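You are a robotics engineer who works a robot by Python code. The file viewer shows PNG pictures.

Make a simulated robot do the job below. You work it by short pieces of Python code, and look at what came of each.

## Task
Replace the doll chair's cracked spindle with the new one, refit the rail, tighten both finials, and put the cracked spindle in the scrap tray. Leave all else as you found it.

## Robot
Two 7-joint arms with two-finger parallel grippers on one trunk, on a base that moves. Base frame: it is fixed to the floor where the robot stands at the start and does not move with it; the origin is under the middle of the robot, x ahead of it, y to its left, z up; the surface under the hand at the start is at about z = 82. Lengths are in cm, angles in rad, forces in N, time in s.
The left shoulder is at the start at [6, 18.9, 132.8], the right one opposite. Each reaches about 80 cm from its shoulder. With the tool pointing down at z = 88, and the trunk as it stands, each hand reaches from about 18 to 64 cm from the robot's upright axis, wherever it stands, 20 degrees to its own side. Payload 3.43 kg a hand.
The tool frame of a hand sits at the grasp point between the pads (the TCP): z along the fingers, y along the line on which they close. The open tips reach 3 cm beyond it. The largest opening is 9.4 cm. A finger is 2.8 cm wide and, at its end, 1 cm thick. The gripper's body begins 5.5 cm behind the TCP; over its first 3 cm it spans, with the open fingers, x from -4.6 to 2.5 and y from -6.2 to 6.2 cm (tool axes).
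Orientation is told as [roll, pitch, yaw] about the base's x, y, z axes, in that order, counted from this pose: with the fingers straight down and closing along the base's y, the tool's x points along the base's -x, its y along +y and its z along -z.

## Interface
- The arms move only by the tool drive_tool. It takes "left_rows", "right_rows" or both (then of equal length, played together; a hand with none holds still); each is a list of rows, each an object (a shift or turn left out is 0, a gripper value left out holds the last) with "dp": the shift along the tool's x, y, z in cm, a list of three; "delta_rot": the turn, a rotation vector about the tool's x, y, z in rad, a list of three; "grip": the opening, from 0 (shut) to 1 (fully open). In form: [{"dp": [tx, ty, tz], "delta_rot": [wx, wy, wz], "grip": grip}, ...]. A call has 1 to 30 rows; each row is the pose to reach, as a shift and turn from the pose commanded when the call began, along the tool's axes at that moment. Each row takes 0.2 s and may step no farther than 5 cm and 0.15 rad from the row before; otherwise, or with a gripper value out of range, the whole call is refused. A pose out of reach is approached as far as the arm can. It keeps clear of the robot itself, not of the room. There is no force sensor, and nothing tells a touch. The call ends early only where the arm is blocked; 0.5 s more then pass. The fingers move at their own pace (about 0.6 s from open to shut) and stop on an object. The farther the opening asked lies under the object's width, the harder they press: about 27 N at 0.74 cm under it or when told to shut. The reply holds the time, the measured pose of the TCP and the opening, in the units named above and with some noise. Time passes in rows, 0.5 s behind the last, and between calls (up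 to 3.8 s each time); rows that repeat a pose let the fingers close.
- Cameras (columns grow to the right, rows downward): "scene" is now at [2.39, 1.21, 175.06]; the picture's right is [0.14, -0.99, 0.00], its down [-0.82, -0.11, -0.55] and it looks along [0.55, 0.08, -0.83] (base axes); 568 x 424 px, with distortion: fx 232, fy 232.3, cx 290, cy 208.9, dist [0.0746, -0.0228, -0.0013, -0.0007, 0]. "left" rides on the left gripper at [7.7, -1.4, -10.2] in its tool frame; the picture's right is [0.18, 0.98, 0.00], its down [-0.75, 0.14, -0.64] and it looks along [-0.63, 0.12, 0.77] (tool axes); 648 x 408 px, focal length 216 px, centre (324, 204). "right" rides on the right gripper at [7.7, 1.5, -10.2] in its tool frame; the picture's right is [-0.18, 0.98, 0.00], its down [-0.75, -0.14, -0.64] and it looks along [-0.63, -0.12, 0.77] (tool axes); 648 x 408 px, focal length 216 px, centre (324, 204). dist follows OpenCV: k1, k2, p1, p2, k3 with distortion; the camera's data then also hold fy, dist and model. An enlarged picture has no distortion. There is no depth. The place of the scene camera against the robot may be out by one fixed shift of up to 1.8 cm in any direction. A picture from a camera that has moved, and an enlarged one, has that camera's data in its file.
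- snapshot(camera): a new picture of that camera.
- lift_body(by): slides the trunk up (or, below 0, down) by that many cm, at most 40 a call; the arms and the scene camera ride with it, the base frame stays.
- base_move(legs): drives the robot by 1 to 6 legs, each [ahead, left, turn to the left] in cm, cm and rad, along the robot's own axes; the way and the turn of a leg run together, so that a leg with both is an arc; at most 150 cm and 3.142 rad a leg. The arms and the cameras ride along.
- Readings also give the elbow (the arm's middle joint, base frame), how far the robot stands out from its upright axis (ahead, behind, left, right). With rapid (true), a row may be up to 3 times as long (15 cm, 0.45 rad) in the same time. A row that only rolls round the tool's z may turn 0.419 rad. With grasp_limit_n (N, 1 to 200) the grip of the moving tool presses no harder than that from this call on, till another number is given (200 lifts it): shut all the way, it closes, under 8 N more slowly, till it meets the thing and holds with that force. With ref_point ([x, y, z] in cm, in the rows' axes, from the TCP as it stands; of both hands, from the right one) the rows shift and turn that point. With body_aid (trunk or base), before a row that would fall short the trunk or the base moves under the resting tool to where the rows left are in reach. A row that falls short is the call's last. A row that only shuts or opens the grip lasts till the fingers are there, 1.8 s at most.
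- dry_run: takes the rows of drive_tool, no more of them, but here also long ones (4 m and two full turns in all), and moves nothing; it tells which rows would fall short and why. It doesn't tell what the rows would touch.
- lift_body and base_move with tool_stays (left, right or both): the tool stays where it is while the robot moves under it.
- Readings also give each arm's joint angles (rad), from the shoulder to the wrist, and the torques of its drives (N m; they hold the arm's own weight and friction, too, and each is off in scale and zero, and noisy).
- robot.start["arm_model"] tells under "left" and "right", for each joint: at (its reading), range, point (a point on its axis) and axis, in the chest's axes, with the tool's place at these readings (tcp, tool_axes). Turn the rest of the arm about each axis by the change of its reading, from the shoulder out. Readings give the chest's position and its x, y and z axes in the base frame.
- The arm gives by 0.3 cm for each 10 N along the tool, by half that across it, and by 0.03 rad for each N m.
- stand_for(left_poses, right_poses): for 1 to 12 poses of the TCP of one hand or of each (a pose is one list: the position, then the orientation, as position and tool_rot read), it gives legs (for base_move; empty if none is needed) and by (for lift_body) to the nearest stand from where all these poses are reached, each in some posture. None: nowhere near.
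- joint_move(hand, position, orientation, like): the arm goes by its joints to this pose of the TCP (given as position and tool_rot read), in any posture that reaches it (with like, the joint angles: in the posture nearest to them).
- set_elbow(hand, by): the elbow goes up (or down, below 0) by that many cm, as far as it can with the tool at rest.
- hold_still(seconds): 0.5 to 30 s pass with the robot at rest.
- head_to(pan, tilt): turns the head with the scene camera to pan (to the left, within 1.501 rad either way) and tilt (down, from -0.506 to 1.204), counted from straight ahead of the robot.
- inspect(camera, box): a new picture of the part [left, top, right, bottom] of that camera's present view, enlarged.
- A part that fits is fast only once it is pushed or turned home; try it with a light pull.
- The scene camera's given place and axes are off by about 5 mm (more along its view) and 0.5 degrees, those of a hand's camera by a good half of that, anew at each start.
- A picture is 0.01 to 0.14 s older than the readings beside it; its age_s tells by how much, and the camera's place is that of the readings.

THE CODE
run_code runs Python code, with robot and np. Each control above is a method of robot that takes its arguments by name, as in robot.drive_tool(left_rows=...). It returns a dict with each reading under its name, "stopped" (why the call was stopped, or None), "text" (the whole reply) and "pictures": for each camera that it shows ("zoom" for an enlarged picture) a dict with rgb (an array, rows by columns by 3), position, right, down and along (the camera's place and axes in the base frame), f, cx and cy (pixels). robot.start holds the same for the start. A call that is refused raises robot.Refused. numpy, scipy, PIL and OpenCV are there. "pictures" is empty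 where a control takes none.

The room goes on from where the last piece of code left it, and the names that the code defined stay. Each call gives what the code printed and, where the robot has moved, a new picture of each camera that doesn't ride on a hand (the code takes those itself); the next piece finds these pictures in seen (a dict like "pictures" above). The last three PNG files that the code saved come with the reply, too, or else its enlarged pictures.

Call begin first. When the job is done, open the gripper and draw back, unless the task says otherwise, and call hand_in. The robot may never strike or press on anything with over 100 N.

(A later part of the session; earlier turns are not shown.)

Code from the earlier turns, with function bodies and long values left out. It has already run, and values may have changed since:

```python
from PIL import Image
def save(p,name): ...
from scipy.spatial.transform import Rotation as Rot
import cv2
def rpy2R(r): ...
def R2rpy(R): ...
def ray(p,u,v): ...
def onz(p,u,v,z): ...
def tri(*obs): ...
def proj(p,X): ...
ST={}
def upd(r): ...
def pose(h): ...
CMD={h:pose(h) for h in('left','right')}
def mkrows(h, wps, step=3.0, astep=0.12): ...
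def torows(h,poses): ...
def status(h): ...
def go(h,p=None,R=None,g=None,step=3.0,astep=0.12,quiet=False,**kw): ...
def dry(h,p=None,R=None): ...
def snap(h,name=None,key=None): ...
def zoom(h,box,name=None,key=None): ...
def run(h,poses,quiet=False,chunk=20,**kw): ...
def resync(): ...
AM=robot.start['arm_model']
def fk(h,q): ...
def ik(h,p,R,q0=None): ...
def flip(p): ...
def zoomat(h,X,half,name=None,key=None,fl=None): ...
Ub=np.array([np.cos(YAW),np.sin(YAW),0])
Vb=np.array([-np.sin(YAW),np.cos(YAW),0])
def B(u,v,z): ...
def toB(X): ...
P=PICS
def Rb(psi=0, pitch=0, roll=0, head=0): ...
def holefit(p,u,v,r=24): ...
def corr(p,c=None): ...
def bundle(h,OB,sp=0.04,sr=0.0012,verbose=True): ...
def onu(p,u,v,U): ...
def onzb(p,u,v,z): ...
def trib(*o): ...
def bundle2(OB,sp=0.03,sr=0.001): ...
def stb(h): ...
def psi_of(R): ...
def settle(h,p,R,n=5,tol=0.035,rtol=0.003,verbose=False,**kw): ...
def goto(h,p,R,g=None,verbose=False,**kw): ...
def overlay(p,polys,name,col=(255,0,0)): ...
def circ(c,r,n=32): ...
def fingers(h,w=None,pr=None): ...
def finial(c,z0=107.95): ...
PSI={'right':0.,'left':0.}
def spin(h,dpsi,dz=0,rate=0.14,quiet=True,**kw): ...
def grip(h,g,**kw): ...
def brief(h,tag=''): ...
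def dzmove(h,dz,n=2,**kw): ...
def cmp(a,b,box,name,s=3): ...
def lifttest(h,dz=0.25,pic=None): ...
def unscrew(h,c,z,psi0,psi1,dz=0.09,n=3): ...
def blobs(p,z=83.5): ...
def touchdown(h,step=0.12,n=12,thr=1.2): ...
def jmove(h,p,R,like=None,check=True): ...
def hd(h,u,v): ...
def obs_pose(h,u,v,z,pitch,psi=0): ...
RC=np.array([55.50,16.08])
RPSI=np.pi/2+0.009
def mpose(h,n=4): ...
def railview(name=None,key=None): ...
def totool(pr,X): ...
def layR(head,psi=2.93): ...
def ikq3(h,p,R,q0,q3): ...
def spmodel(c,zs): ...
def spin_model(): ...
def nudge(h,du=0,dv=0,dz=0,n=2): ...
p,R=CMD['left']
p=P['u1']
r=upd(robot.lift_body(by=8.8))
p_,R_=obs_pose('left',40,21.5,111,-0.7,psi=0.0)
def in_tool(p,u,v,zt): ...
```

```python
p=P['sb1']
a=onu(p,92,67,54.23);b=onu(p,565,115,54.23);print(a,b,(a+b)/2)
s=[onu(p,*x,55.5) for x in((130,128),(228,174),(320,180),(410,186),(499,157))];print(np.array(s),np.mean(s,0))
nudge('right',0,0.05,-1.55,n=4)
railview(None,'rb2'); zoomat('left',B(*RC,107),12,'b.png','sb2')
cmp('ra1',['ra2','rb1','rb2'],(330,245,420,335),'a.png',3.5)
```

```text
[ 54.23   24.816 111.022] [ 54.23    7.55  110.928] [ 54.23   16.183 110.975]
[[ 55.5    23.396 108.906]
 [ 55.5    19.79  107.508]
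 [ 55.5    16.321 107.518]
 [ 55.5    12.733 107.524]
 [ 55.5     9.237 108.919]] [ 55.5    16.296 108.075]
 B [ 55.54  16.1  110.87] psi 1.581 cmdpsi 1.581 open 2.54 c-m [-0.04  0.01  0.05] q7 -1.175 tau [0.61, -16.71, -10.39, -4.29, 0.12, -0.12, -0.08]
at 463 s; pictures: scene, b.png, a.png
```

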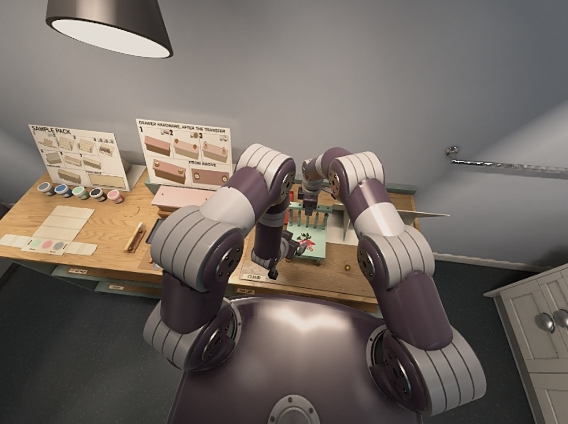

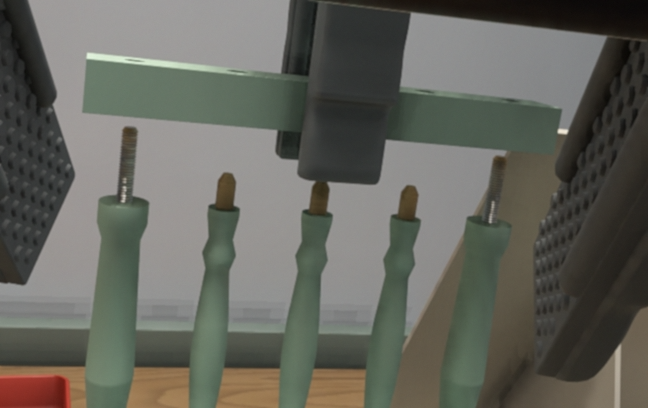

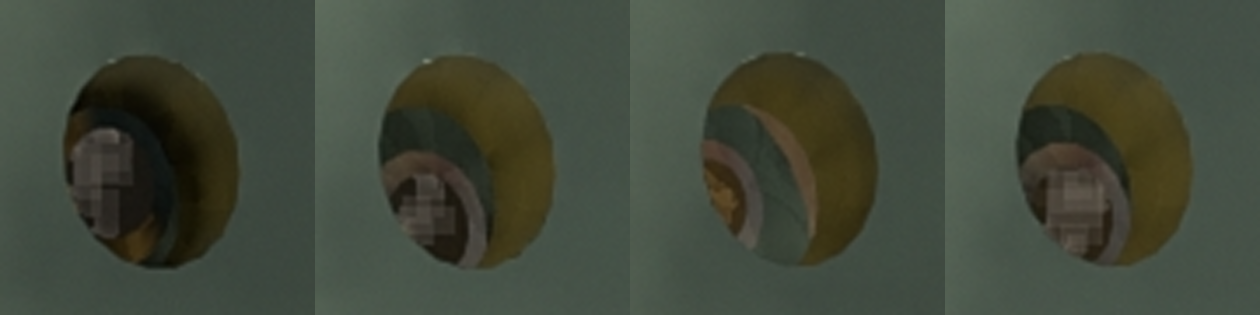

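```python
def ortho(p,z,ur,vr,res=0.02):
    q=corr(p); us=np.arange(ur[0],ur[1],res); vs=np.arange(vr[0],vr[1],res)
    U,V=np.meshgrid(us,vs,indexing='ij'); X=U[...,None]*Ub+V[...,None]*Vb+np.array([0,0,z])-q['position']
    zz=X@q['along']; x=q['cx']+q['f']*(X@q['right'])/zz-.5; y=q['cy']+q['f']*(X@q['down'])/zz-.5
    return cv2.remap(np.ascontiguousarray(p['rgb']).astype(np.uint8),x.astype(np.float32),y.astype(np.float32),cv2.INTER_LINEAR,borderMode=cv2.BORDER_REPLICATE)
UR=(45.3,53);VR=(10.5,20.5)
def rel(a,b):
    A=cv2.cvtColor(ortho(P[a],95,UR,VR),cv2.COLOR_RGB2GRAY).astype(np.float32);Bm=cv2.cvtColor(ortho(P[b],95,UR,VR),cv2.COLOR_RGB2GRAY).astype(np.float32)
    W=np.eye(2,3,dtype=np.float32)
    for g in(21,5): cc,W=cv2.findTransformECC(A,Bm,W,cv2.MOTION_EUCLIDEAN,(3,100,1e-6),None,g)
    out=[]
    for u,v in((55.5,23.25),(55.5,16.08),(55.5,8.9)):
        x=np.array([(v-VR[0])/0.02,(u-UR[0])/0.02,1]); y=W@x; d=(y-x[:2])*0.02; out.append([d[1],d[0]])
    th=toB(P[b]['tool'][0]-P[a]['tool'][0])
    print(a,b,'cc',round(cc,3),'chair shift at L,M,R',np.round(out,2).tolist(),'tool shift',th,'dpsi',round(psi_of(P[b]['tool'][1])-psi_of(P[a]['tool'][1]),4))
    return np.array(out)-th[:2]
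for a in('ra0','ra1','ra2'): print(rel(a,'rb2').round(2).tolist())
p=P['sb2']
a=onu(p,82,111,54.27);b=onu(p,555,153,54.27);print(a,b,(a+b)/2)
p=P['s4'];print(onu(P['s2'],91,152,54.25),onu(P['s2'],141,73,55.5))
Image.fromarray(np.hstack([ortho(P[k],95,UR,VR) for k in('ra1','rb2')])).save('a.png')
```

```text
ra0 rb2 cc 0.963 chair shift at L,M,R [[0.01, 0.15], [0.04, 0.15], [0.07, 0.15]] tool shift [0.026 0.198 3.23 ] dpsi 0.003
[[-0.01, -0.05], [0.01, -0.05], [0.04, -0.05]]
ra1 rb2 cc 0.991 chair shift at L,M,R [[-0.12, 0.1], [-0.07, 0.1], [-0.02, 0.1]] tool shift [0.047 0.019 0.97 ] dpsi 0.003
[[-0.17, 0.08], [-0.12, 0.08], [-0.07, 0.08]]
ra2 rb2 cc 0.997 chair shift at L,M,R [[-0.18, 0.04], [-0.1, 0.04], [-0.02, 0.05]] tool shift [ 0.133 -0.007  0.22 ] dpsi 0.003
[[-0.31, 0.05], [-0.23, 0.05], [-0.15, 0.05]]
[ 54.27   25.03  109.552] [ 54.27    7.646 109.451] [ 54.27   16.338 109.501]
[ 54.25   24.831 106.353] [ 55.5    23.323 108.957]
at 463 s; pictures: a.png
```

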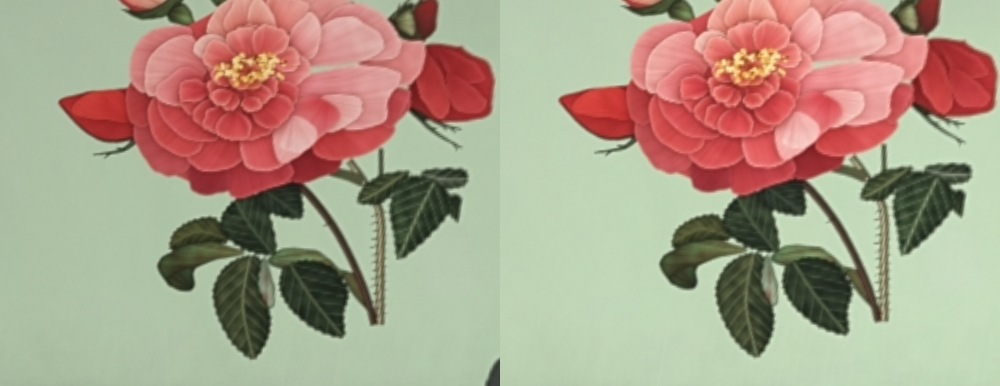

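```python
p,R=CMD['right']; run('right',[(p+B(0.07,-0.02,-0.2),Rot.from_euler('z',0.004).as_matrix()@R,None)],quiet=True); brief('right')
railview(None,'rb3')
for i in range(4):
    nudge('right',0,0,-0.2)
    if ST['right_joint torques'][1]>-15.0: print('load'); break
railview(None,'rb4'); zoomat('left',B(*RC,107),12,'b.png','sb3')
cmp('ra1',['rb2','rb3','rb4'],(330,245,420,335),'a.png',3.5)
```

```text
B [ 55.57  16.   110.67] psi 1.581 cmdpsi 1.585 open 2.54 c-m [0.   0.1  0.05] q7 -1.176 tau [0.44, -17.68, -10.14, -3.97, 0.09, -0.13, -0.06]
 B [ 55.62  16.15 110.5 ] psi 1.581 cmdpsi 1.585 open 2.54 c-m [-0.05 -0.05  0.02] q7 -1.176 tau [0.44, -17.59, -10.31, -3.94, 0.12, -0.13, -0.11]
 B [ 55.43  16.18 110.38] psi 1.581 cmdpsi 1.585 open 2.54 c-m [ 0.14 -0.08 -0.06] q7 -1.176 tau [0.93, -17.44, -10.14, -3.98, 0.19, -0.14, -0.14]
 B [ 55.58  16.07 110.24] psi 1.583 cmdpsi 1.585 open 2.54 c-m [-0.01  0.03 -0.12] q7 -1.178 tau [0.4, -17.1, -9.84, -3.76, 0.24, -0.01, 0.0]
 B [ 55.35  16.03 109.92] psi 1.583 cmdpsi 1.585 open 2.54 c-m [ 0.22  0.07 -0.  ] q7 -1.176 tau [0.27, -17.16, -9.66, -3.39, 0.19, 0.11, -0.01]
at 467 s; pictures: scene, b.png, a.png
```

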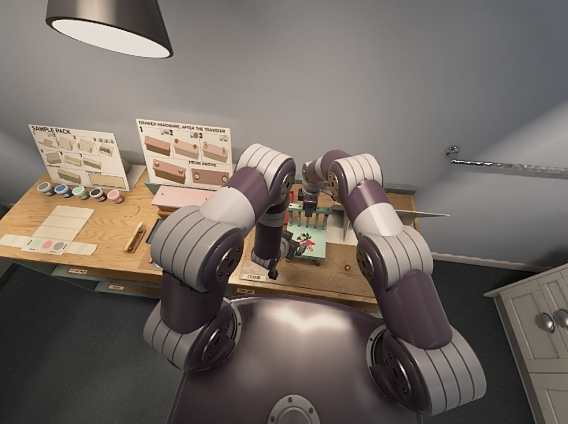

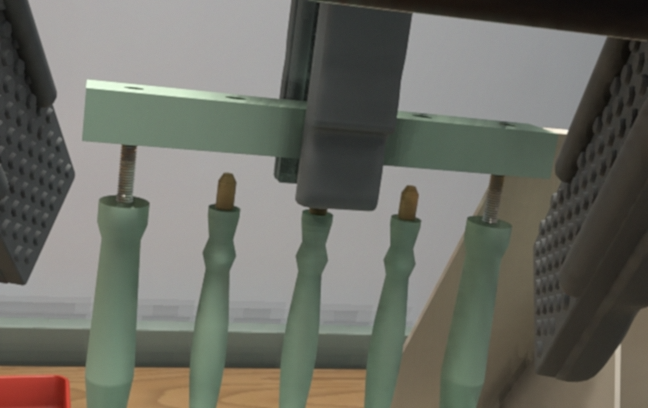

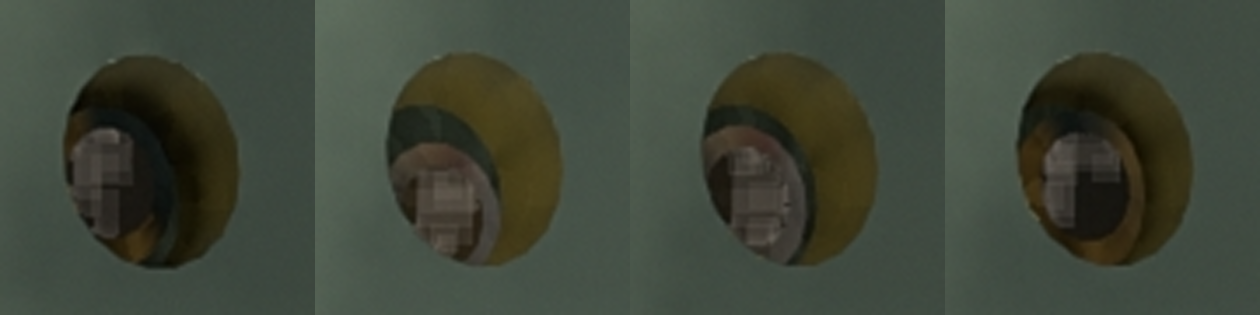

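```python
for i in range(7):
    nudge('right',0,0,-0.22)
    if ST['right_joint torques'][1]>-15.0: print('load'); break
railview('a.png','rb5'); zoomat('left',B(*RC,107),12,'b.png','sb4')
```

```text
B [ 55.49  16.07 109.65] psi 1.581 cmdpsi 1.585 open 2.54 c-m [0.08 0.02 0.05] q7 -1.176 tau [0.59, -17.32, -10.41, -4.06, 0.22, -0.2, -0.11]
 B [ 55.53  16.03 109.45] psi 1.581 cmdpsi 1.585 open 2.54 c-m [0.04 0.07 0.03] q7 -1.178 tau [0.81, -17.77, -10.14, -3.88, 0.16, -0.1, -0.11]
 B [ 55.49  16.05 109.23] psi 1.581 cmdpsi 1.585 open 2.54 c-m [0.08 0.04 0.03] q7 -1.178 tau [0.34, -17.66, -10.21, -3.96, 0.12, -0.12, -0.08]
 B [ 55.51  15.99 108.88] psi 1.581 cmdpsi 1.585 open 2.54 c-m [0.06 0.11 0.16] q7 -1.178 tau [0.23, -18.09, -10.61, -4.06, 0.1, 0.02, -0.06]
 B [ 55.52  15.88 108.74] psi 1.581 cmdpsi 1.585 open 2.54 c-m [0.05 0.22 0.08] q7 -1.18 tau [0.81, -17.56, -10.07, -3.73, -0.1, -0.12, -0.06]
 B [ 55.67  16.09 108.53] psi 1.581 cmdpsi 1.585 open 2.54 c-m [-0.1   0.01  0.07] q7 -1.178 tau [0.73, -17.55, -10.33, -3.83, 0.13, -0.14, -0.09]
 B [ 55.66  15.93 108.32] psi 1.581 cmdpsi 1.585 open 2.54 c-m [-0.09  0.17  0.06] q7 -1.178 tau [0.56, -17.68, -10.32, -3.88, 0.13, -0.11, -0.07]
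at 471 s; pictures: scene, a.png, b.png
```

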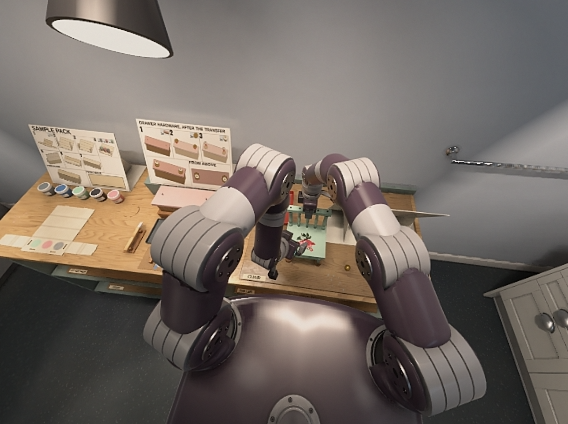

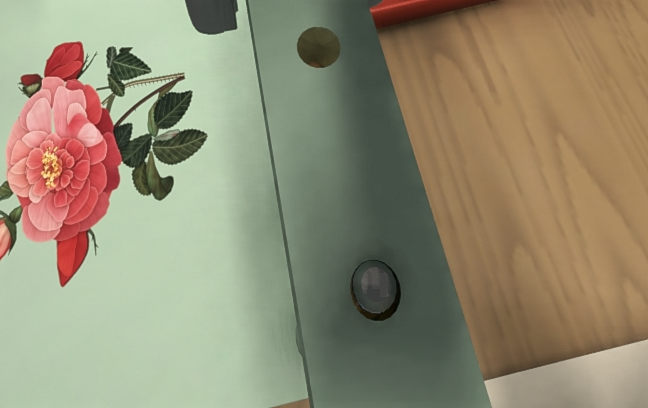

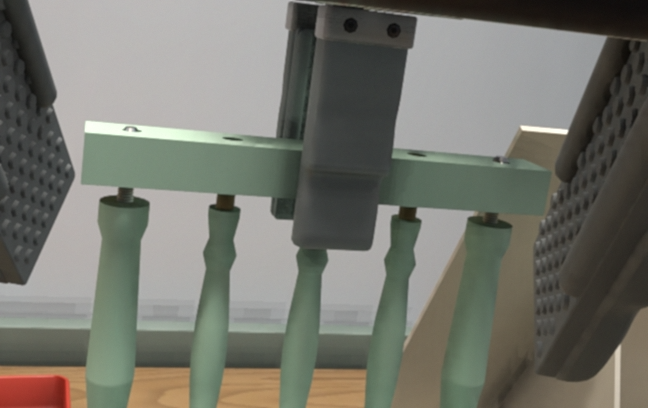

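```python
for i in range(9):
    nudge('right',0,0,-0.17)
    if ST['right_joint torques'][1]>-13.0: print('load'); break
zoomat('left',B(*RC,107),12,'a.png','sb5')
nudge('right',0,0,0.35)
p,R=CMD['right']; run('right',[(p,R,g) for g in(0.24,0.28,0.33,0.4,0.48)],quiet=True); brief('right')
dzmove('right',4,n=5); dzmove('right',6,n=3); brief('right')
zoomat('left',B(*RC,105),12,'b.png','sb6')
zoomat('right',B(55.5,13,108),9,'c.png','q3')
```

```text
B [ 55.62  15.93 108.09] psi 1.581 cmdpsi 1.585 open 2.54 c-m [-0.05  0.16  0.12] q7 -1.178 tau [0.32, -17.7, -10.23, -3.97, 0.08, -0.12, -0.07]
 B [ 55.49  16.08 107.96] psi 1.581 cmdpsi 1.585 open 2.54 c-m [0.08 0.01 0.08] q7 -1.178 tau [0.56, -17.65, -10.25, -3.9, 0.15, -0.16, -0.11]
 B [ 55.56  15.92 107.8 ] psi 1.581 cmdpsi 1.585 open 2.54 c-m [0.01 0.17 0.07] q7 -1.18 tau [0.57, -16.87, -10.44, -4.09, 0.08, 0.04, -0.06]
 B [ 55.53  15.9  107.66] psi 1.581 cmdpsi 1.585 open 2.54 c-m [0.04 0.2  0.04] q7 -1.171 tau [0.15, -14.81, -8.41, -2.93, 0.41, -0.01, -0.08]
 B [ 55.53  15.92 107.65] psi 1.583 cmdpsi 1.585 open 2.54 c-m [ 0.04  0.18 -0.12] q7 -1.171 tau [0.34, -15.25, -9.41, -3.74, 0.13, -0.21, -0.05]
 B [ 55.58  15.92 107.65] psi 1.583 cmdpsi 1.585 open 2.54 c-m [-0.01  0.18 -0.29] q7 -1.173 tau [-0.77, -13.23, -7.86, -3.04, 0.37, -0.47, -0.05]
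 B [ 55.56  15.92 107.65] psi 1.583 cmdpsi 1.585 open 2.54 c-m [ 0.01  0.17 -0.46] q7 -1.171 tau [-0.18, -12.43, -7.18, -2.69, 0.24, -0.48, -0.04]
load
 B [ 55.53  15.92 107.65] psi 1.583 cmdpsi 1.585 open 2.54 c-m [ 0.04  0.18 -0.11] q7 -1.171 tau [0.05, -15.62, -8.67, -3.21, 0.27, -0.29, -0.07]
 B [ 55.57  16.   107.49] psi 1.58 cmdpsi 1.585 open 4.55 c-m [0.   0.1  0.05] q7 -1.173 tau [0.72, -17.26, -10.15, -3.81, 0.11, -0.02, -0.1]
 B [ 55.52  16.14 117.44] psi 1.583 cmdpsi 1.585 open 4.55 c-m [ 0.05 -0.04  0.1 ] q7 -1.171 tau [0.55, -16.09, -10.25, -4.3, 0.11, 0.03, -0.1]
at 481 s; pictures: scene, a.png, b.png, c.png
```

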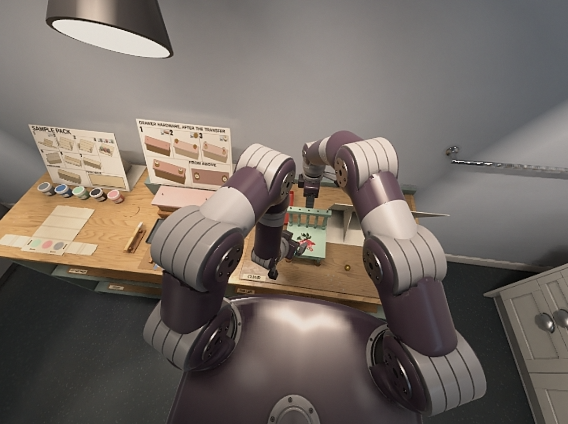

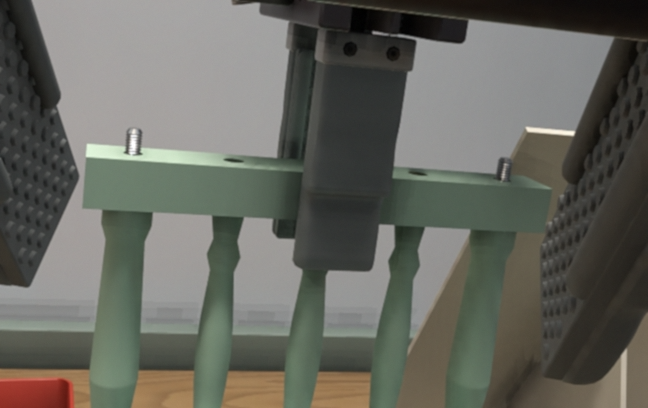

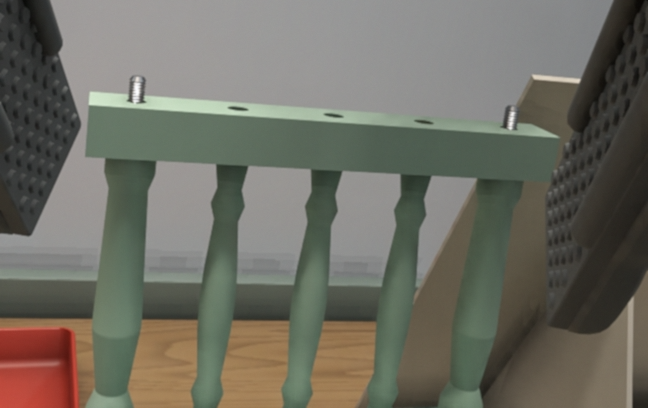

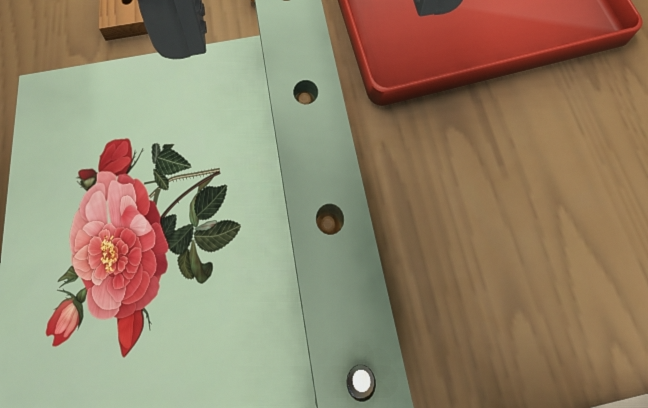

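```python
for n,a,z in(('M',(305.5,91.5),107.95),('R',(330,219),107.95),('stud',(361,381),108.9)): print(n,onzb(P['q3'],*a,z))
go('right',B(50,4,118),Rb(0.6),quiet=True)
go('right',B(43.05,-3.55,114),Rb(0),g=0.45,quiet=True); PSI['right']=0
r=upd(robot.lift_body(by=-14,tool_stays='both')); print(r['stopped'],ST['chest position']); resync(); stb('left')
go('right',B(43.05,-3.55,95),Rb(0),quiet=True)
goto('right',B(43.05,-3.55,90.5),Rb(0),step=1.5)
zoomat('right',B(43.05,-3.55,85),6,None,'fr1')
overlay(P['fr1'],fingers('right')+finial((43.05,-3.55),83.05),'a.png')
```

```text
M [ 55.633  16.237 107.95 ]
R [ 55.676  12.617 107.95 ]
stud [ 55.644   9.03  108.9  ]
None [5.19, 13.99, 128.62]
left B [ 40.151  21.472 111.14 ] tilt(u,v) [ 0.597 -0.229] psi -0.363 open 9.37 cmd-meas [0. 0. 0.] q [-0.372, 0.061, 0.712, 2.272, 0.012, -0.602, 0.0] tau [0.48, -7.45, -6.13, -2.44, -0.04, -0.77, 0.02]
right B [43.175 -3.474 90.53 ] tilt(u,v) [-0.    -0.001] psi -0.0 open 4.26 cmd-meas [-0.196 -0.06   0.034] q [-0.024, 0.871, 0.565, 1.604, -0.005, 0.101, 0.028] tau [0.42, -12.87, -7.61, -1.52, 0.09, 0.02, -0.08]
at 494 s; pictures: scene, a.png
```

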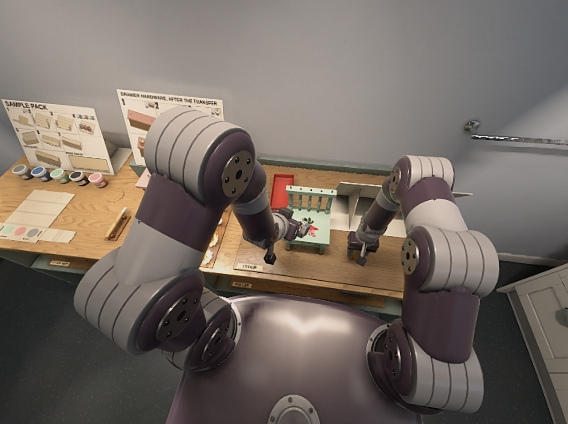

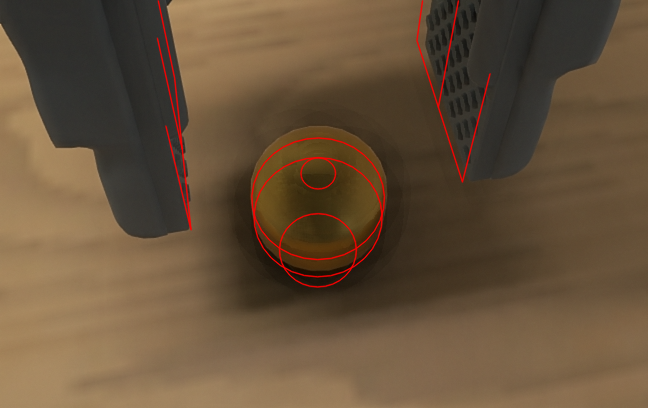

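```python
goto('right',B(43.17,-3.55,86.7),Rb(0),step=1.0)
def handview(h,key,name=None):
    p=flip(zoom(h,[270,145,378,213])); P[key]=p
    if name: save(p,name)
    return p
handview('right','fr2')
def toolmodel(pr,x,y,zb):
    p,R=pr; ring=lambda z,r:[p+R@np.array([x+r*np.cos(t),y+r*np.sin(t),zb-z]) for t in np.linspace(0,2*np.pi,33)]
    return [ring(0,0.77),ring(1.55,1.2),ring(2.3,1.2),ring(3.15,0.3)]
overlay(P['fr2'],toolmodel(P['fr2']['tool'],0,0,3.64),'a.png')
overlay(P['t4'],toolmodel(P['t4']['tool'],0,0,3.64),'b.png')
```

```text
right B [43.179 -3.555 86.64 ] tilt(u,v) [-0.005  0.001] psi -0.003 open 4.26 cmd-meas [-0.114 -0.014  0.252] q [-0.017, 0.995, 0.569, 1.504, 0.007, 0.077, 0.009] tau [0.87, -12.99, -7.15, -1.18, 0.13, -0.04, -0.1]
at 498 s; pictures: scene, a.png, b.png
```

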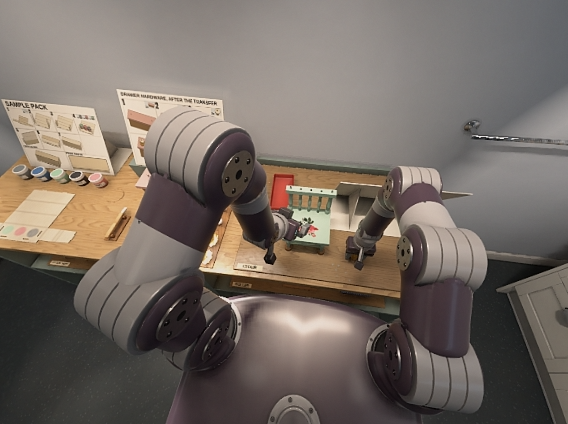

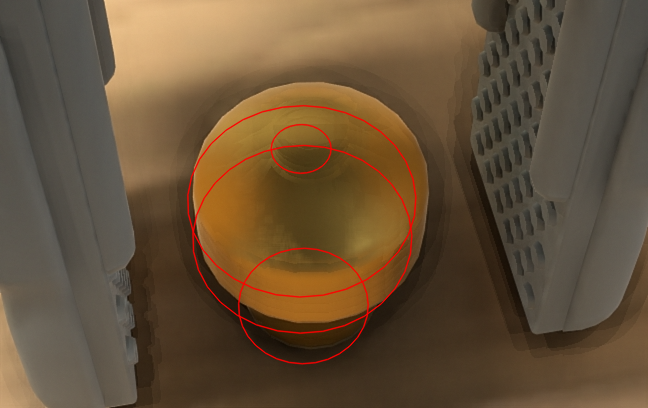

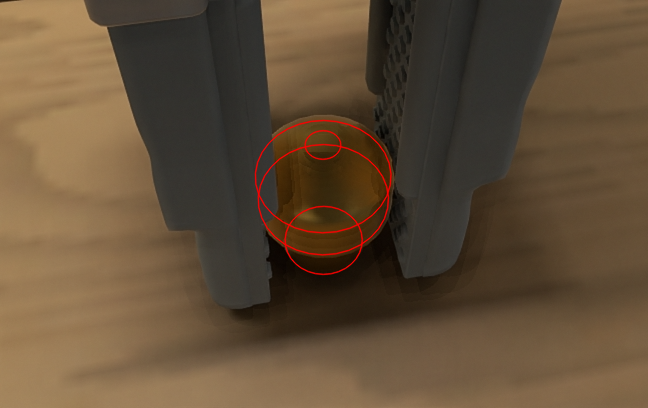

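```python
nudge('right',0.11,-0.07,0.03)
handview('right','fr3'); overlay(P['fr3'],toolmodel(P['fr3']['tool'],0,0,3.64),'a.png')
p,R=CMD['right']; run('right',[(p,R,g) for g in(0.36,0.3,0.27)],quiet=True); grip('right',0.0); brief('right')
dzmove('right',3,n=4)
handview('right','fr4'); overlay(P['fr4'],toolmodel(P['fr4']['tool'],0,0,3.64),'b.png')
```

```text
B [43.36 -3.79 86.79] psi -0.003 cmdpsi -0.006 open 4.26 c-m [-0.19  0.15  0.13] q7 0.01 tau [0.76, -13.57, -7.23, -1.17, 0.17, 0.03, -0.12]
 B [43.22 -3.58 86.9 ] psi -0.002 cmdpsi -0.006 open 2.31 c-m [-0.05 -0.06  0.02] q7 0.101 tau [0.45, -13.5, -7.24, -1.42, 0.15, -0.02, -0.14]
at 502 s; pictures: scene, a.png, b.png
```

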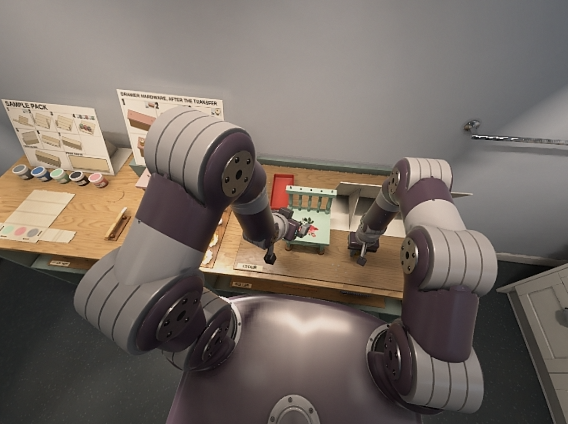

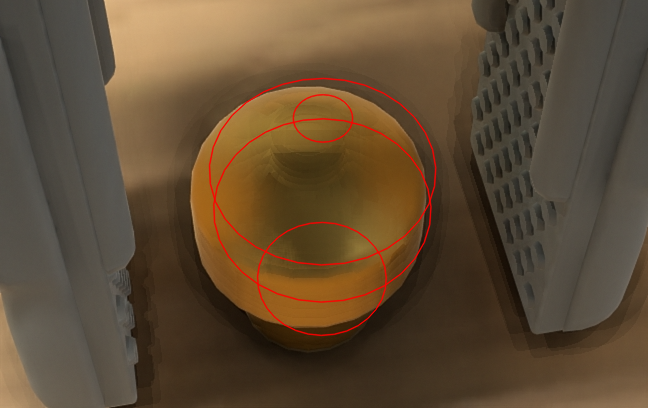

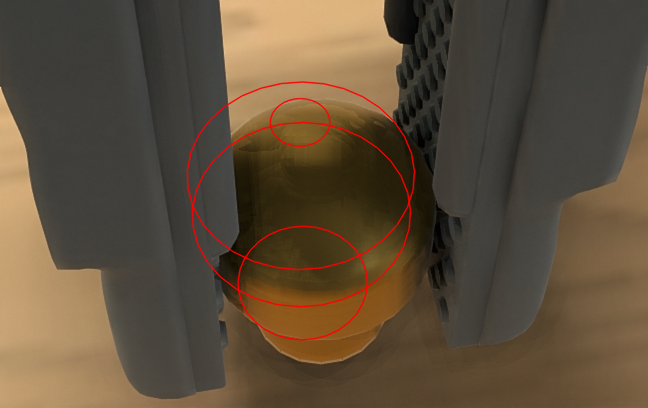

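```python
MOUNT={}
def camR(p):
    s=-1 if p.get('flipped') else 1
    A=np.array([s*p['right'],s*p['down'],p['along']]).T; U,_,Vt=np.linalg.svd(A); return U@Vt
for h in('left','right'):
    ps=[p for p in P.values() if p.get('hand')==h]
    t=np.array([totool(p['tool'],p['position']) for p in ps]); Rr=Rot.from_matrix(np.array([p['tool'][1].T@camR(p) for p in ps])); m=Rr.mean()
    print(h,len(ps),t.mean(0),t.std(0),(m.inv()*Rr).as_rotvec().std(0))
    MOUNT[h]=(np.median(t,0),m.as_matrix())
def tpose(p):
    t,M=MOUNT[p['hand']]; R=camR(p)@M.T; return p['position']-R@t,R
for k in('fr2','fr3','fr4','ra0','ra1','ra2','rb2','rb3','rb4','rb5'): print(k,toB(tpose(P[k])[0]),toB(P[k]['tool'][0]))
for i in range(4):
    p=snap('right'); print(toB(tpose(p)[0]),p['position'])
print(toB(pose('right')[0]))
```

```text
left 60 [  7.663  -1.351 -10.166] [0.124 0.102 0.082] [0.002 0.001 0.001]
right 61 [  7.735   1.427 -10.159] [0.081 0.082 0.089] [0.001 0.001 0.002]
fr2 [43.35  -3.722 86.637] [43.179 -3.555 86.64 ]
fr3 [43.279 -3.682 86.679] [43.363 -3.786 86.79 ]
fr4 [43.271 -3.885 89.824] [43.336 -3.75  89.95 ]
ra0 [ 55.405  15.869 107.737] [ 55.513  15.906 107.64 ]
ra1 [ 55.497  16.005 109.711] [ 55.491  16.085 109.9  ]
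ra2 [ 55.532  16.122 110.75 ] [ 55.405  16.11  110.65 ]
rb2 [ 55.372  16.129 110.946] [ 55.538  16.103 110.87 ]
rb3 [ 55.507  15.882 110.73 ] [ 55.568  15.997 110.67 ]
rb4 [ 55.414  16.034 110.002] [ 55.349  16.029 109.92 ]
rb5 [ 55.636  16.053 108.317] [ 55.66   15.932 108.32 ]
[43.271 -3.885 89.824] [ 34.61  -8.59 100.01]
[43.271 -3.885 89.824] [ 34.61  -8.59 100.01]
[43.271 -3.885 89.824] [ 34.61  -8.59 100.01]
[43.271 -3.885 89.824] [ 34.61  -8.59 100.01]
[43.336 -3.75  89.95 ]
at 502 s; pictures: none, as the robot has not moved
```

```python
overlay(P['fr4'],toolmodel(tpose(P['fr4']),0,0,3.64),'a.png')
overlay(P['t4'],toolmodel(tpose(P['t4']),0,0,3.64),'b.png')
go('right',B(43.2,-3.6,112),Rb(0),quiet=True)
r=upd(robot.lift_body(by=13,tool_stays='left')); print(r['stopped'],ST['chest position']); resync()
SH={h:toB(np.array(ST['chest position'])+np.array(ST['chest axes']).T@np.array(AM[h]['point'][1])) for h in CMD}
p_,R_=obs_pose('left',43,19.5,111.5,-0.7,psi=0.0); go('left',p_,R_,step=1,quiet=True); stb('left')
FR=np.array([55.6,8.95])
go('right',B(*FR,118),Rb(0),quiet=True)
goto('right',B(*FR,113.6),Rb(0),step=1.5)
zoomat('left',B(*FR,109.5),5,'c.png','x1'); handview('right','x2')
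```

```text
None [5.31, 14.04, 141.38]
left B [ 43.038  19.284 111.47 ] tilt(u,v) [ 0.594 -0.248] psi -0.394 open 9.37 cmd-meas [-0.038  0.216  0.03 ] q [-0.389, 0.517, 0.876, 1.883, -0.002, -0.838, 0.0] tau [0.8, -10.65, -5.98, -0.77, -0.04, -0.81, 0.01]
right B [ 55.689   8.858 113.69 ] tilt(u,v) [0. 0.] psi -0.002 open 2.31 cmd-meas [-0.016  0.002  0.006] q [-0.274, 0.979, 0.178, 1.314, -0.002, 0.668, 0.276] tau [0.61, -16.11, -9.95, -3.82, 0.15, 0.05, -0.11]
at 513 s; pictures: scene, a.png, b.png, c.png
```

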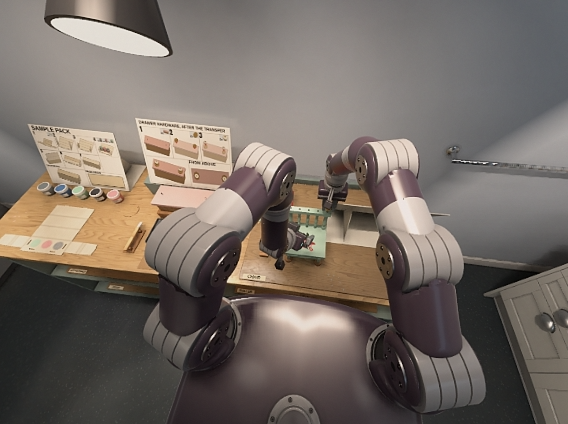

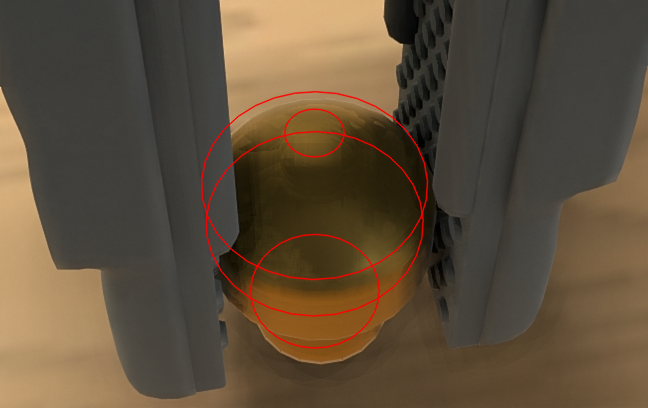

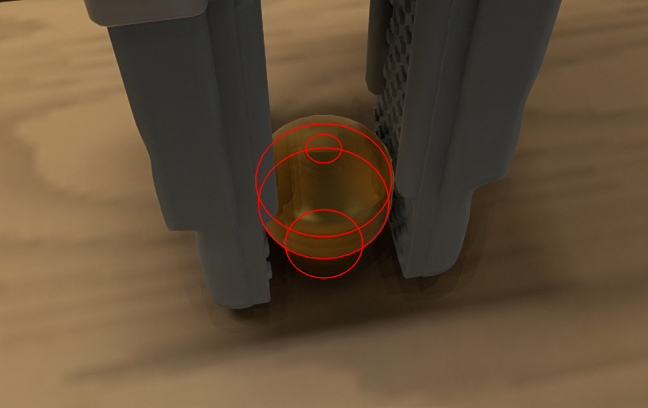

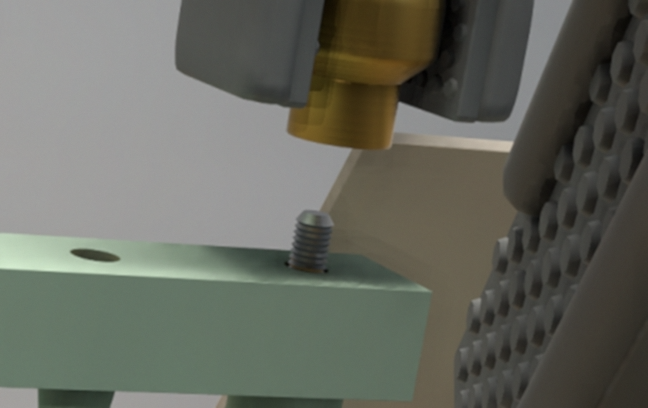

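```python
spin('right',1.24,rate=0.2); brief('right')
zoomat('left',B(*FR,109.5),5,'a.png','x3'); zoomat('right',B(*FR,109.3),4,'b.png','x4')
```

```text
B [ 55.72   8.87 113.69] psi 1.24 cmdpsi 1.233 open 2.31 c-m [-0.04 -0.01  0.01] q7 -0.967 tau [0.6, -15.92, -10.16, -3.85, 0.08, -0.02, -0.05]
at 515 s; pictures: scene, a.png, b.png
```

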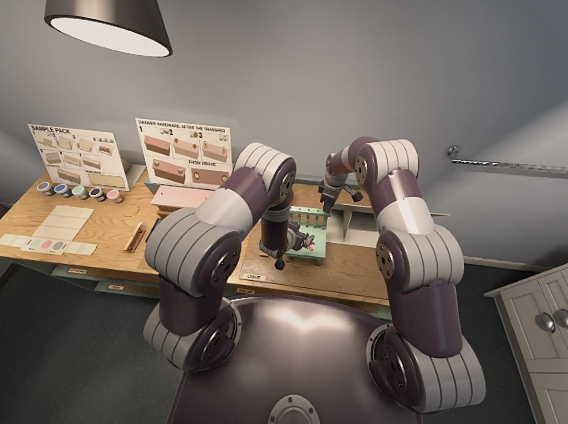

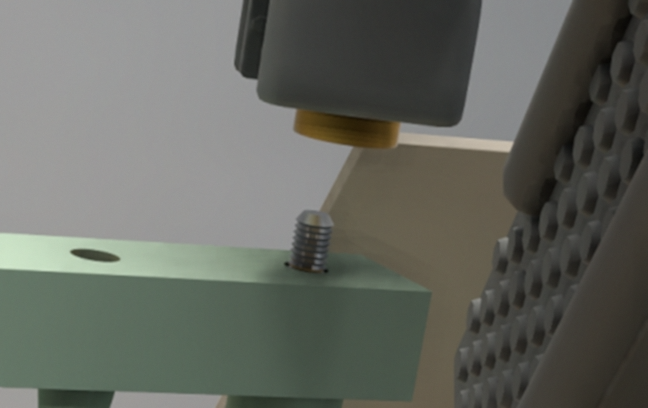

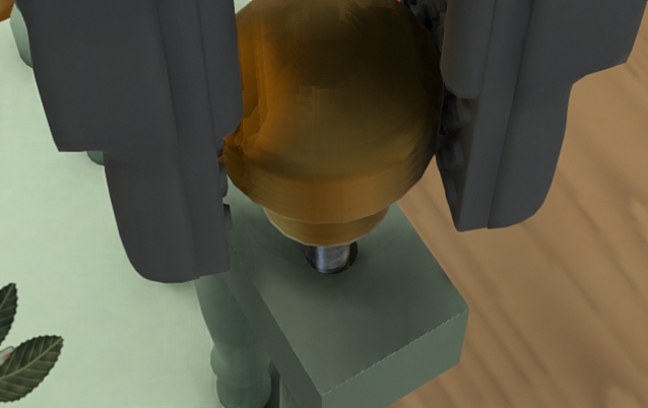

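```python
def lateral(p,a,b,za,zb):
    # horizontal offset (b-a) across the view, for points at heights za, zb
    q=corr(p); o,da=ray(q,*a); _,db=ray(q,*b)
    n=np.cross(da,[0,0,1.]); n/=np.linalg.norm(n)
    rng=np.linalg.norm((B(*FRc,0)-o)[:2]); Xb=o+db*rng/np.linalg.norm(db[:2])
    return toB(n)[:2],(Xb-o)@n
FRc=FR
n1,d1=lateral(P['x3'],(346,141),(313,222),0,0); n2,d2=lateral(P['x4'],(327,190),(333,255),0,0)
d=np.linalg.solve(np.array([n1,n2]),[d1,d2]); print(n1,d1,n2,d2,d)
print(trib(('x3',308,268),('x4',331.5,255)))
nudge('right',d[0],d[1],-0.6,n=3)
zoomat('left',B(*FR,109.5),5,'a.png','x5'); zoomat('right',B(*FR,109.3),4,'b.png','x6')
```

```text
[-0.497 -0.868] -0.2896786097994806 [ 0.869 -0.494] 0.07592753990139198 [0.209 0.214]
(array([ 55.725,   8.809, 108.079]), array([0.044, 0.044]))
 B [ 55.83   9.16 113.07] psi 1.239 cmdpsi 1.233 open 2.31 c-m [ 0.05 -0.08  0.03] q7 -0.958 tau [0.4, -16.94, -9.75, -3.69, 0.1, -0.11, -0.09]
at 515 s; pictures: scene, a.png, b.png
```

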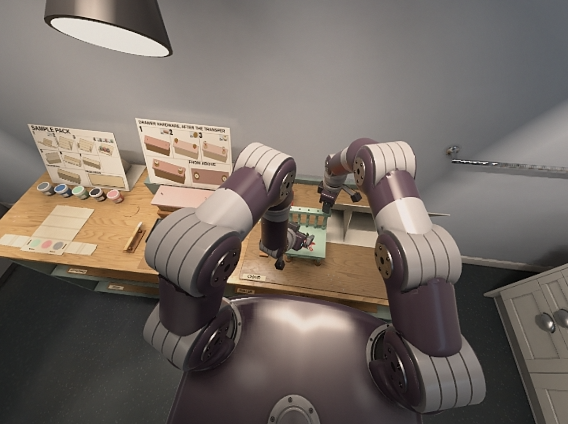

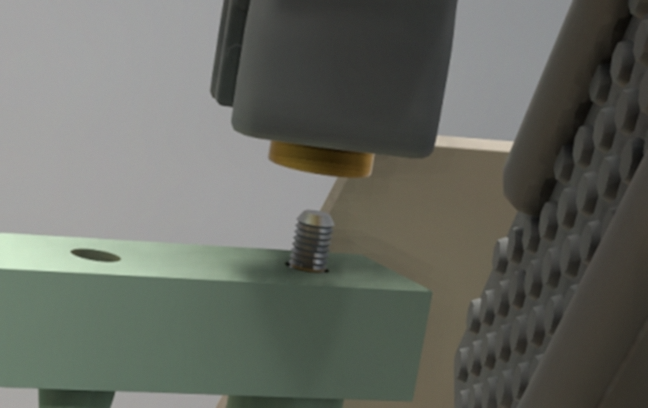

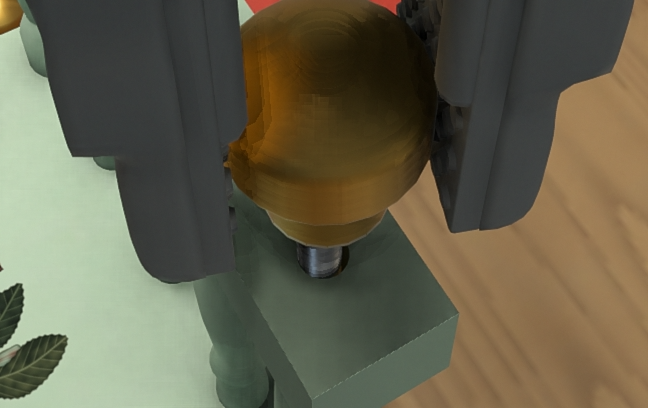

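```python
nudge('right',-0.03,0.02,-0.25)
for i in range(8):
    nudge('right',0,0,-0.17)
    if ST['right_joint torques'][1]>-14.8: print('load'); break
zoomat('left',B(*FR,109.5),5,'a.png','x7'); zoomat('right',B(*FR,109.3),4,'b.png','x8')
```

```text
B [ 55.75   9.15 113.  ] psi 1.239 cmdpsi 1.233 open 2.31 c-m [ 0.1  -0.06 -0.15] q7 -0.958 tau [0.69, -16.76, -9.85, -3.68, 0.11, -0.11, -0.11]
 B [ 55.75   9.   112.68] psi 1.239 cmdpsi 1.233 open 2.31 c-m [ 0.11  0.09 -0.  ] q7 -0.958 tau [0.73, -15.78, -9.57, -3.91, 0.13, -0.11, -0.11]
 B [ 55.74   9.08 112.53] psi 1.239 cmdpsi 1.233 open 2.31 c-m [ 0.11  0.01 -0.02] q7 -0.958 tau [0.56, -16.69, -9.72, -3.48, 0.12, -0.11, -0.1]
 B [ 55.72   9.11 112.43] psi 1.239 cmdpsi 1.233 open 2.31 c-m [ 0.14 -0.01 -0.09] q7 -0.956 tau [0.42, -16.59, -9.97, -3.87, 0.13, -0.13, -0.07]
 B [ 55.71   9.27 112.24] psi 1.239 cmdpsi 1.233 open 2.31 c-m [ 0.14 -0.17 -0.07] q7 -0.953 tau [0.01, -16.68, -10.01, -3.64, 0.28, -0.22, -0.11]
 B [ 55.84   9.26 112.12] psi 1.239 cmdpsi 1.233 open 2.31 c-m [ 0.01 -0.17 -0.12] q7 -0.956 tau [0.64, -15.92, -10.03, -4.3, 0.14, -0.27, -0.13]
 B [ 55.8    9.12 111.85] psi 1.239 cmdpsi 1.233 open 2.31 c-m [ 0.06 -0.03 -0.02] q7 -0.96 tau [0.75, -16.72, -10.85, -4.6, 0.22, -0.41, -0.11]
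 B [ 55.69   9.15 111.81] psi 1.237 cmdpsi 1.233 open 2.31 c-m [ 0.16 -0.06 -0.15] q7 -0.96 tau [-0.03, -16.27, -9.82, -3.71, 0.17, -0.33, -0.05]
 B [ 55.73   9.16 111.8 ] psi 1.237 cmdpsi 1.233 open 2.31 c-m [ 0.13 -0.07 -0.31] q7 -0.962 tau [0.28, -12.11, -7.74, -2.98, 0.31, -0.48, -0.15]
load
at 522 s; pictures: scene, a.png, b.png
```

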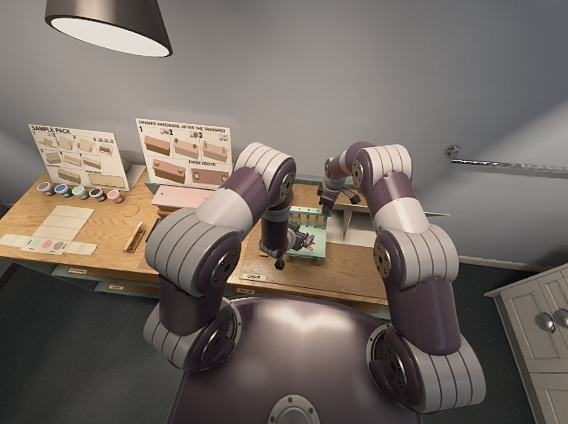

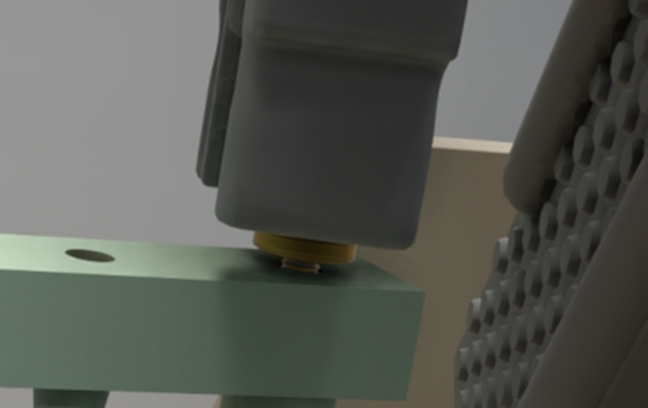

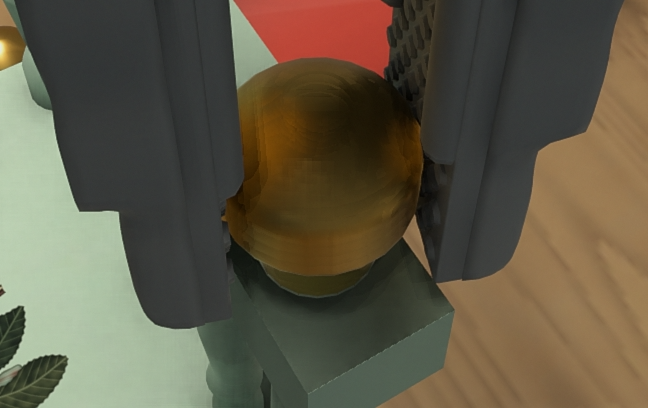

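```python
def turn(h,c,z0,z1,psi0,psi1,ecc=0.0,rate=0.13):
    n=max(1,int(np.ceil(abs(psi1-psi0)/rate))); poses=[]
    for i in range(1,n+1):
        R=Rb(psi0+(psi1-psi0)*i/n); poses.append((B(*c,z0+(z1-z0)*i/n)-R[:,0]*ecc,R,None))
    run(h,poses,quiet=True); PSI[h]=psi1
FR=np.array([55.68,8.92]); z=111.63
ps=np.linspace(1.24,-2.6,5)
for a,b in zip(ps[:-1],ps[1:]):
    turn('right',FR,z,z-0.012,a,b,ecc=0.15); z-=0.012; brief('right')
zoomat('left',B(*FR,109.5),5,None,'y1')
dzmove('right',0.15); brief('right')
d=lifttest('right',pic=lambda:zoomat('left',B(*FR,109.5),5,None,'y2'))
cmp('x7',['y1','y2'],(220,150,420,330),'a.png',2)
```

```text
B [ 55.69   8.84 111.94] psi 0.284 cmdpsi 0.28 open 2.31 c-m [ 0.13  0.12 -0.32] q7 -0.005 tau [-0.06, -13.85, -7.6, -2.13, 0.23, 0.16, -0.09]
 B [ 55.74   8.69 111.79] psi -0.671 cmdpsi -0.68 open 2.31 c-m [ 0.06  0.13 -0.18] q7 0.955 tau [-0.54, -14.75, -8.56, -2.91, 0.51, 0.21, -0.05]
 B [ 55.54   8.74 111.79] psi -1.637 cmdpsi -1.64 open 2.31 c-m [ 0.13  0.03 -0.2 ] q7 1.916 tau [-1.37, -14.48, -8.34, -2.92, 0.55, -0.4, -0.13]
 B [ 55.36   8.89 111.81] psi -2.598 cmdpsi -2.6 open 2.31 c-m [ 0.19 -0.05 -0.23] q7 2.882 tau [-0.94, -14.45, -8.12, -2.92, 0.44, -0.39, -0.07]
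 B [ 55.35   8.9  111.81] psi -2.598 cmdpsi -2.6 open 2.31 c-m [ 0.2  -0.06 -0.08] q7 2.882 tau [-0.58, -16.42, -9.61, -3.54, 0.31, -0.12, -0.09]
lift test: rose 0.04 of 0.25 dtau [-2.45 -1.81 -1.02]
at 531 s; pictures: scene, a.png
```

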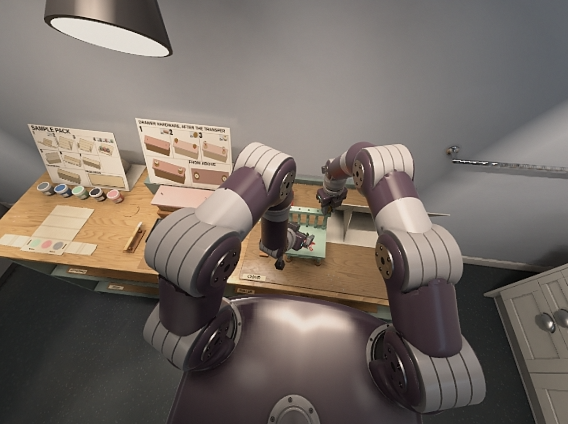

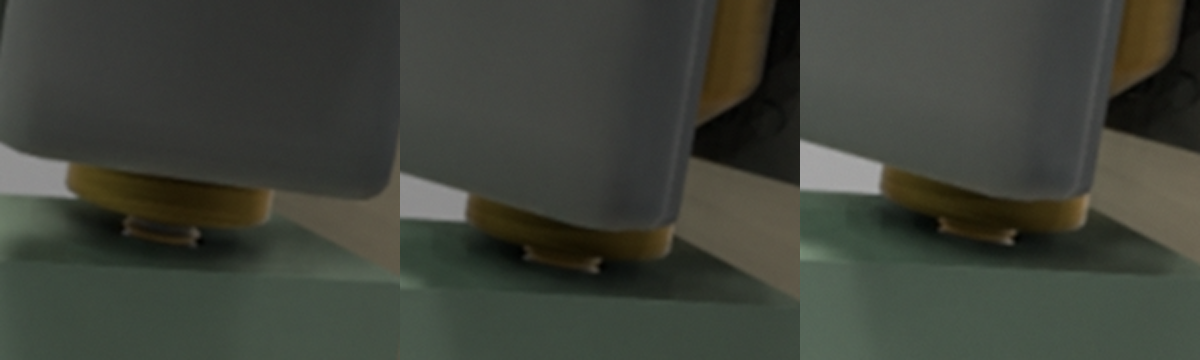

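```python
def tq(h,n=5):
    t=[]
    for i in range(n):
        upd(robot.hold_still(seconds=0.5)); t.append(ST[h+'_joint torques'][6])
    return np.mean(t),np.std(t)
def regrip(h,c,z,psi0):
    grip(h,0.42)
    go(h,B(*c,z),Rb(PSI[h]),quiet=True)
    spin(h,psi0-PSI[h],rate=0.4,chunk=7)
    go(h,B(*c,z),Rb(psi0),quiet=True); brief(h,'pre')
    p,R=CMD[h]; run(h,[(p,R,g) for g in(0.33,0.28)],quiet=True); grip(h,0.0)
def stroke(h,c,z,psi0,psi1,seg=0.7,base=0,thr=0.09,sign=1,pitch=0.09):
    ps=np.linspace(psi0,psi1,int(np.ceil(abs(psi1-psi0)/seg))+1)
    for a,b in zip(ps[:-1],ps[1:]):
        z1=z-pitch*abs(b-a)/6.283; turn(h,c,z,z1,a,b); z=z1
        t0=ST[h+'_joint torques'][6]; m,s=tq(h,2); t=(t0+2*m)/3
        p,R=pose(h); lag=(psi_of(R)-b+np.pi)%(2*np.pi)-np.pi
        print('psi %.2f lag %.3f tau7 %.3f'%(b,lag,t-base),np.round(toB(p),2),ST[h+'_opening'],ST[h+'_joint torques'][:4])
        if sign*(t-base)>thr: print('tightening'); return z,True
    return z,False
FR=np.array([55.62,8.84])
regrip('right',FR,111.7,3.1); print('base',tq('right',8))
z,hit=stroke('right',FR,111.7,3.1,-2.6,base=-0.1)
zoomat('left',B(*FR,109.5),5,None,'y3')
cmp('y1',['y3'],(220,150,420,330),'a.png',2)
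```

```text
pre B [ 55.66   8.92 111.63] psi 3.109 cmdpsi 3.1 open 3.92 c-m [-0.04 -0.08  0.07] q7 -2.834 tau [0.58, -16.3, -9.95, -3.76, 0.15, -0.13, -0.06]
base (np.float64(-0.10875000000000001), np.float64(0.016909686573085853))
psi 2.47 lag 0.002 tau7 0.030 [ 55.6    8.93 111.72] 2.32 [0.69, -14.25, -8.15, -2.38]
psi 1.83 lag 0.008 tau7 -0.017 [ 55.58   8.93 111.73] 2.32 [0.99, -15.51, -9.16, -3.08]
psi 1.20 lag 0.005 tau7 -0.027 [ 55.65   8.87 111.77] 2.32 [1.12, -16.35, -9.86, -3.58]
psi 0.57 lag 0.005 tau7 0.007 [ 55.44   8.91 111.79] 2.32 [0.35, -14.36, -8.12, -2.34]
psi -0.07 lag 0.001 tau7 0.037 [ 55.37   8.86 111.79] 2.32 [-0.72, -13.84, -7.73, -2.07]
psi -0.70 lag 0.007 tau7 -0.003 [ 55.62   8.77 111.78] 2.32 [-0.58, -14.82, -8.98, -3.23]
psi -1.33 lag -0.001 tau7 0.030 [ 55.44   8.68 111.66] 2.32 [-0.86, -14.01, -8.14, -2.42]
psi -1.97 lag 0.007 tau7 -0.010 [ 55.45   8.7  111.63] 2.32 [0.9, -16.39, -10.38, -4.13]
psi -2.60 lag 0.007 tau7 0.023 [ 55.46   8.89 111.59] 2.32 [0.75, -16.4, -10.24, -4.05]
at 563 s; pictures: scene, a.png
```

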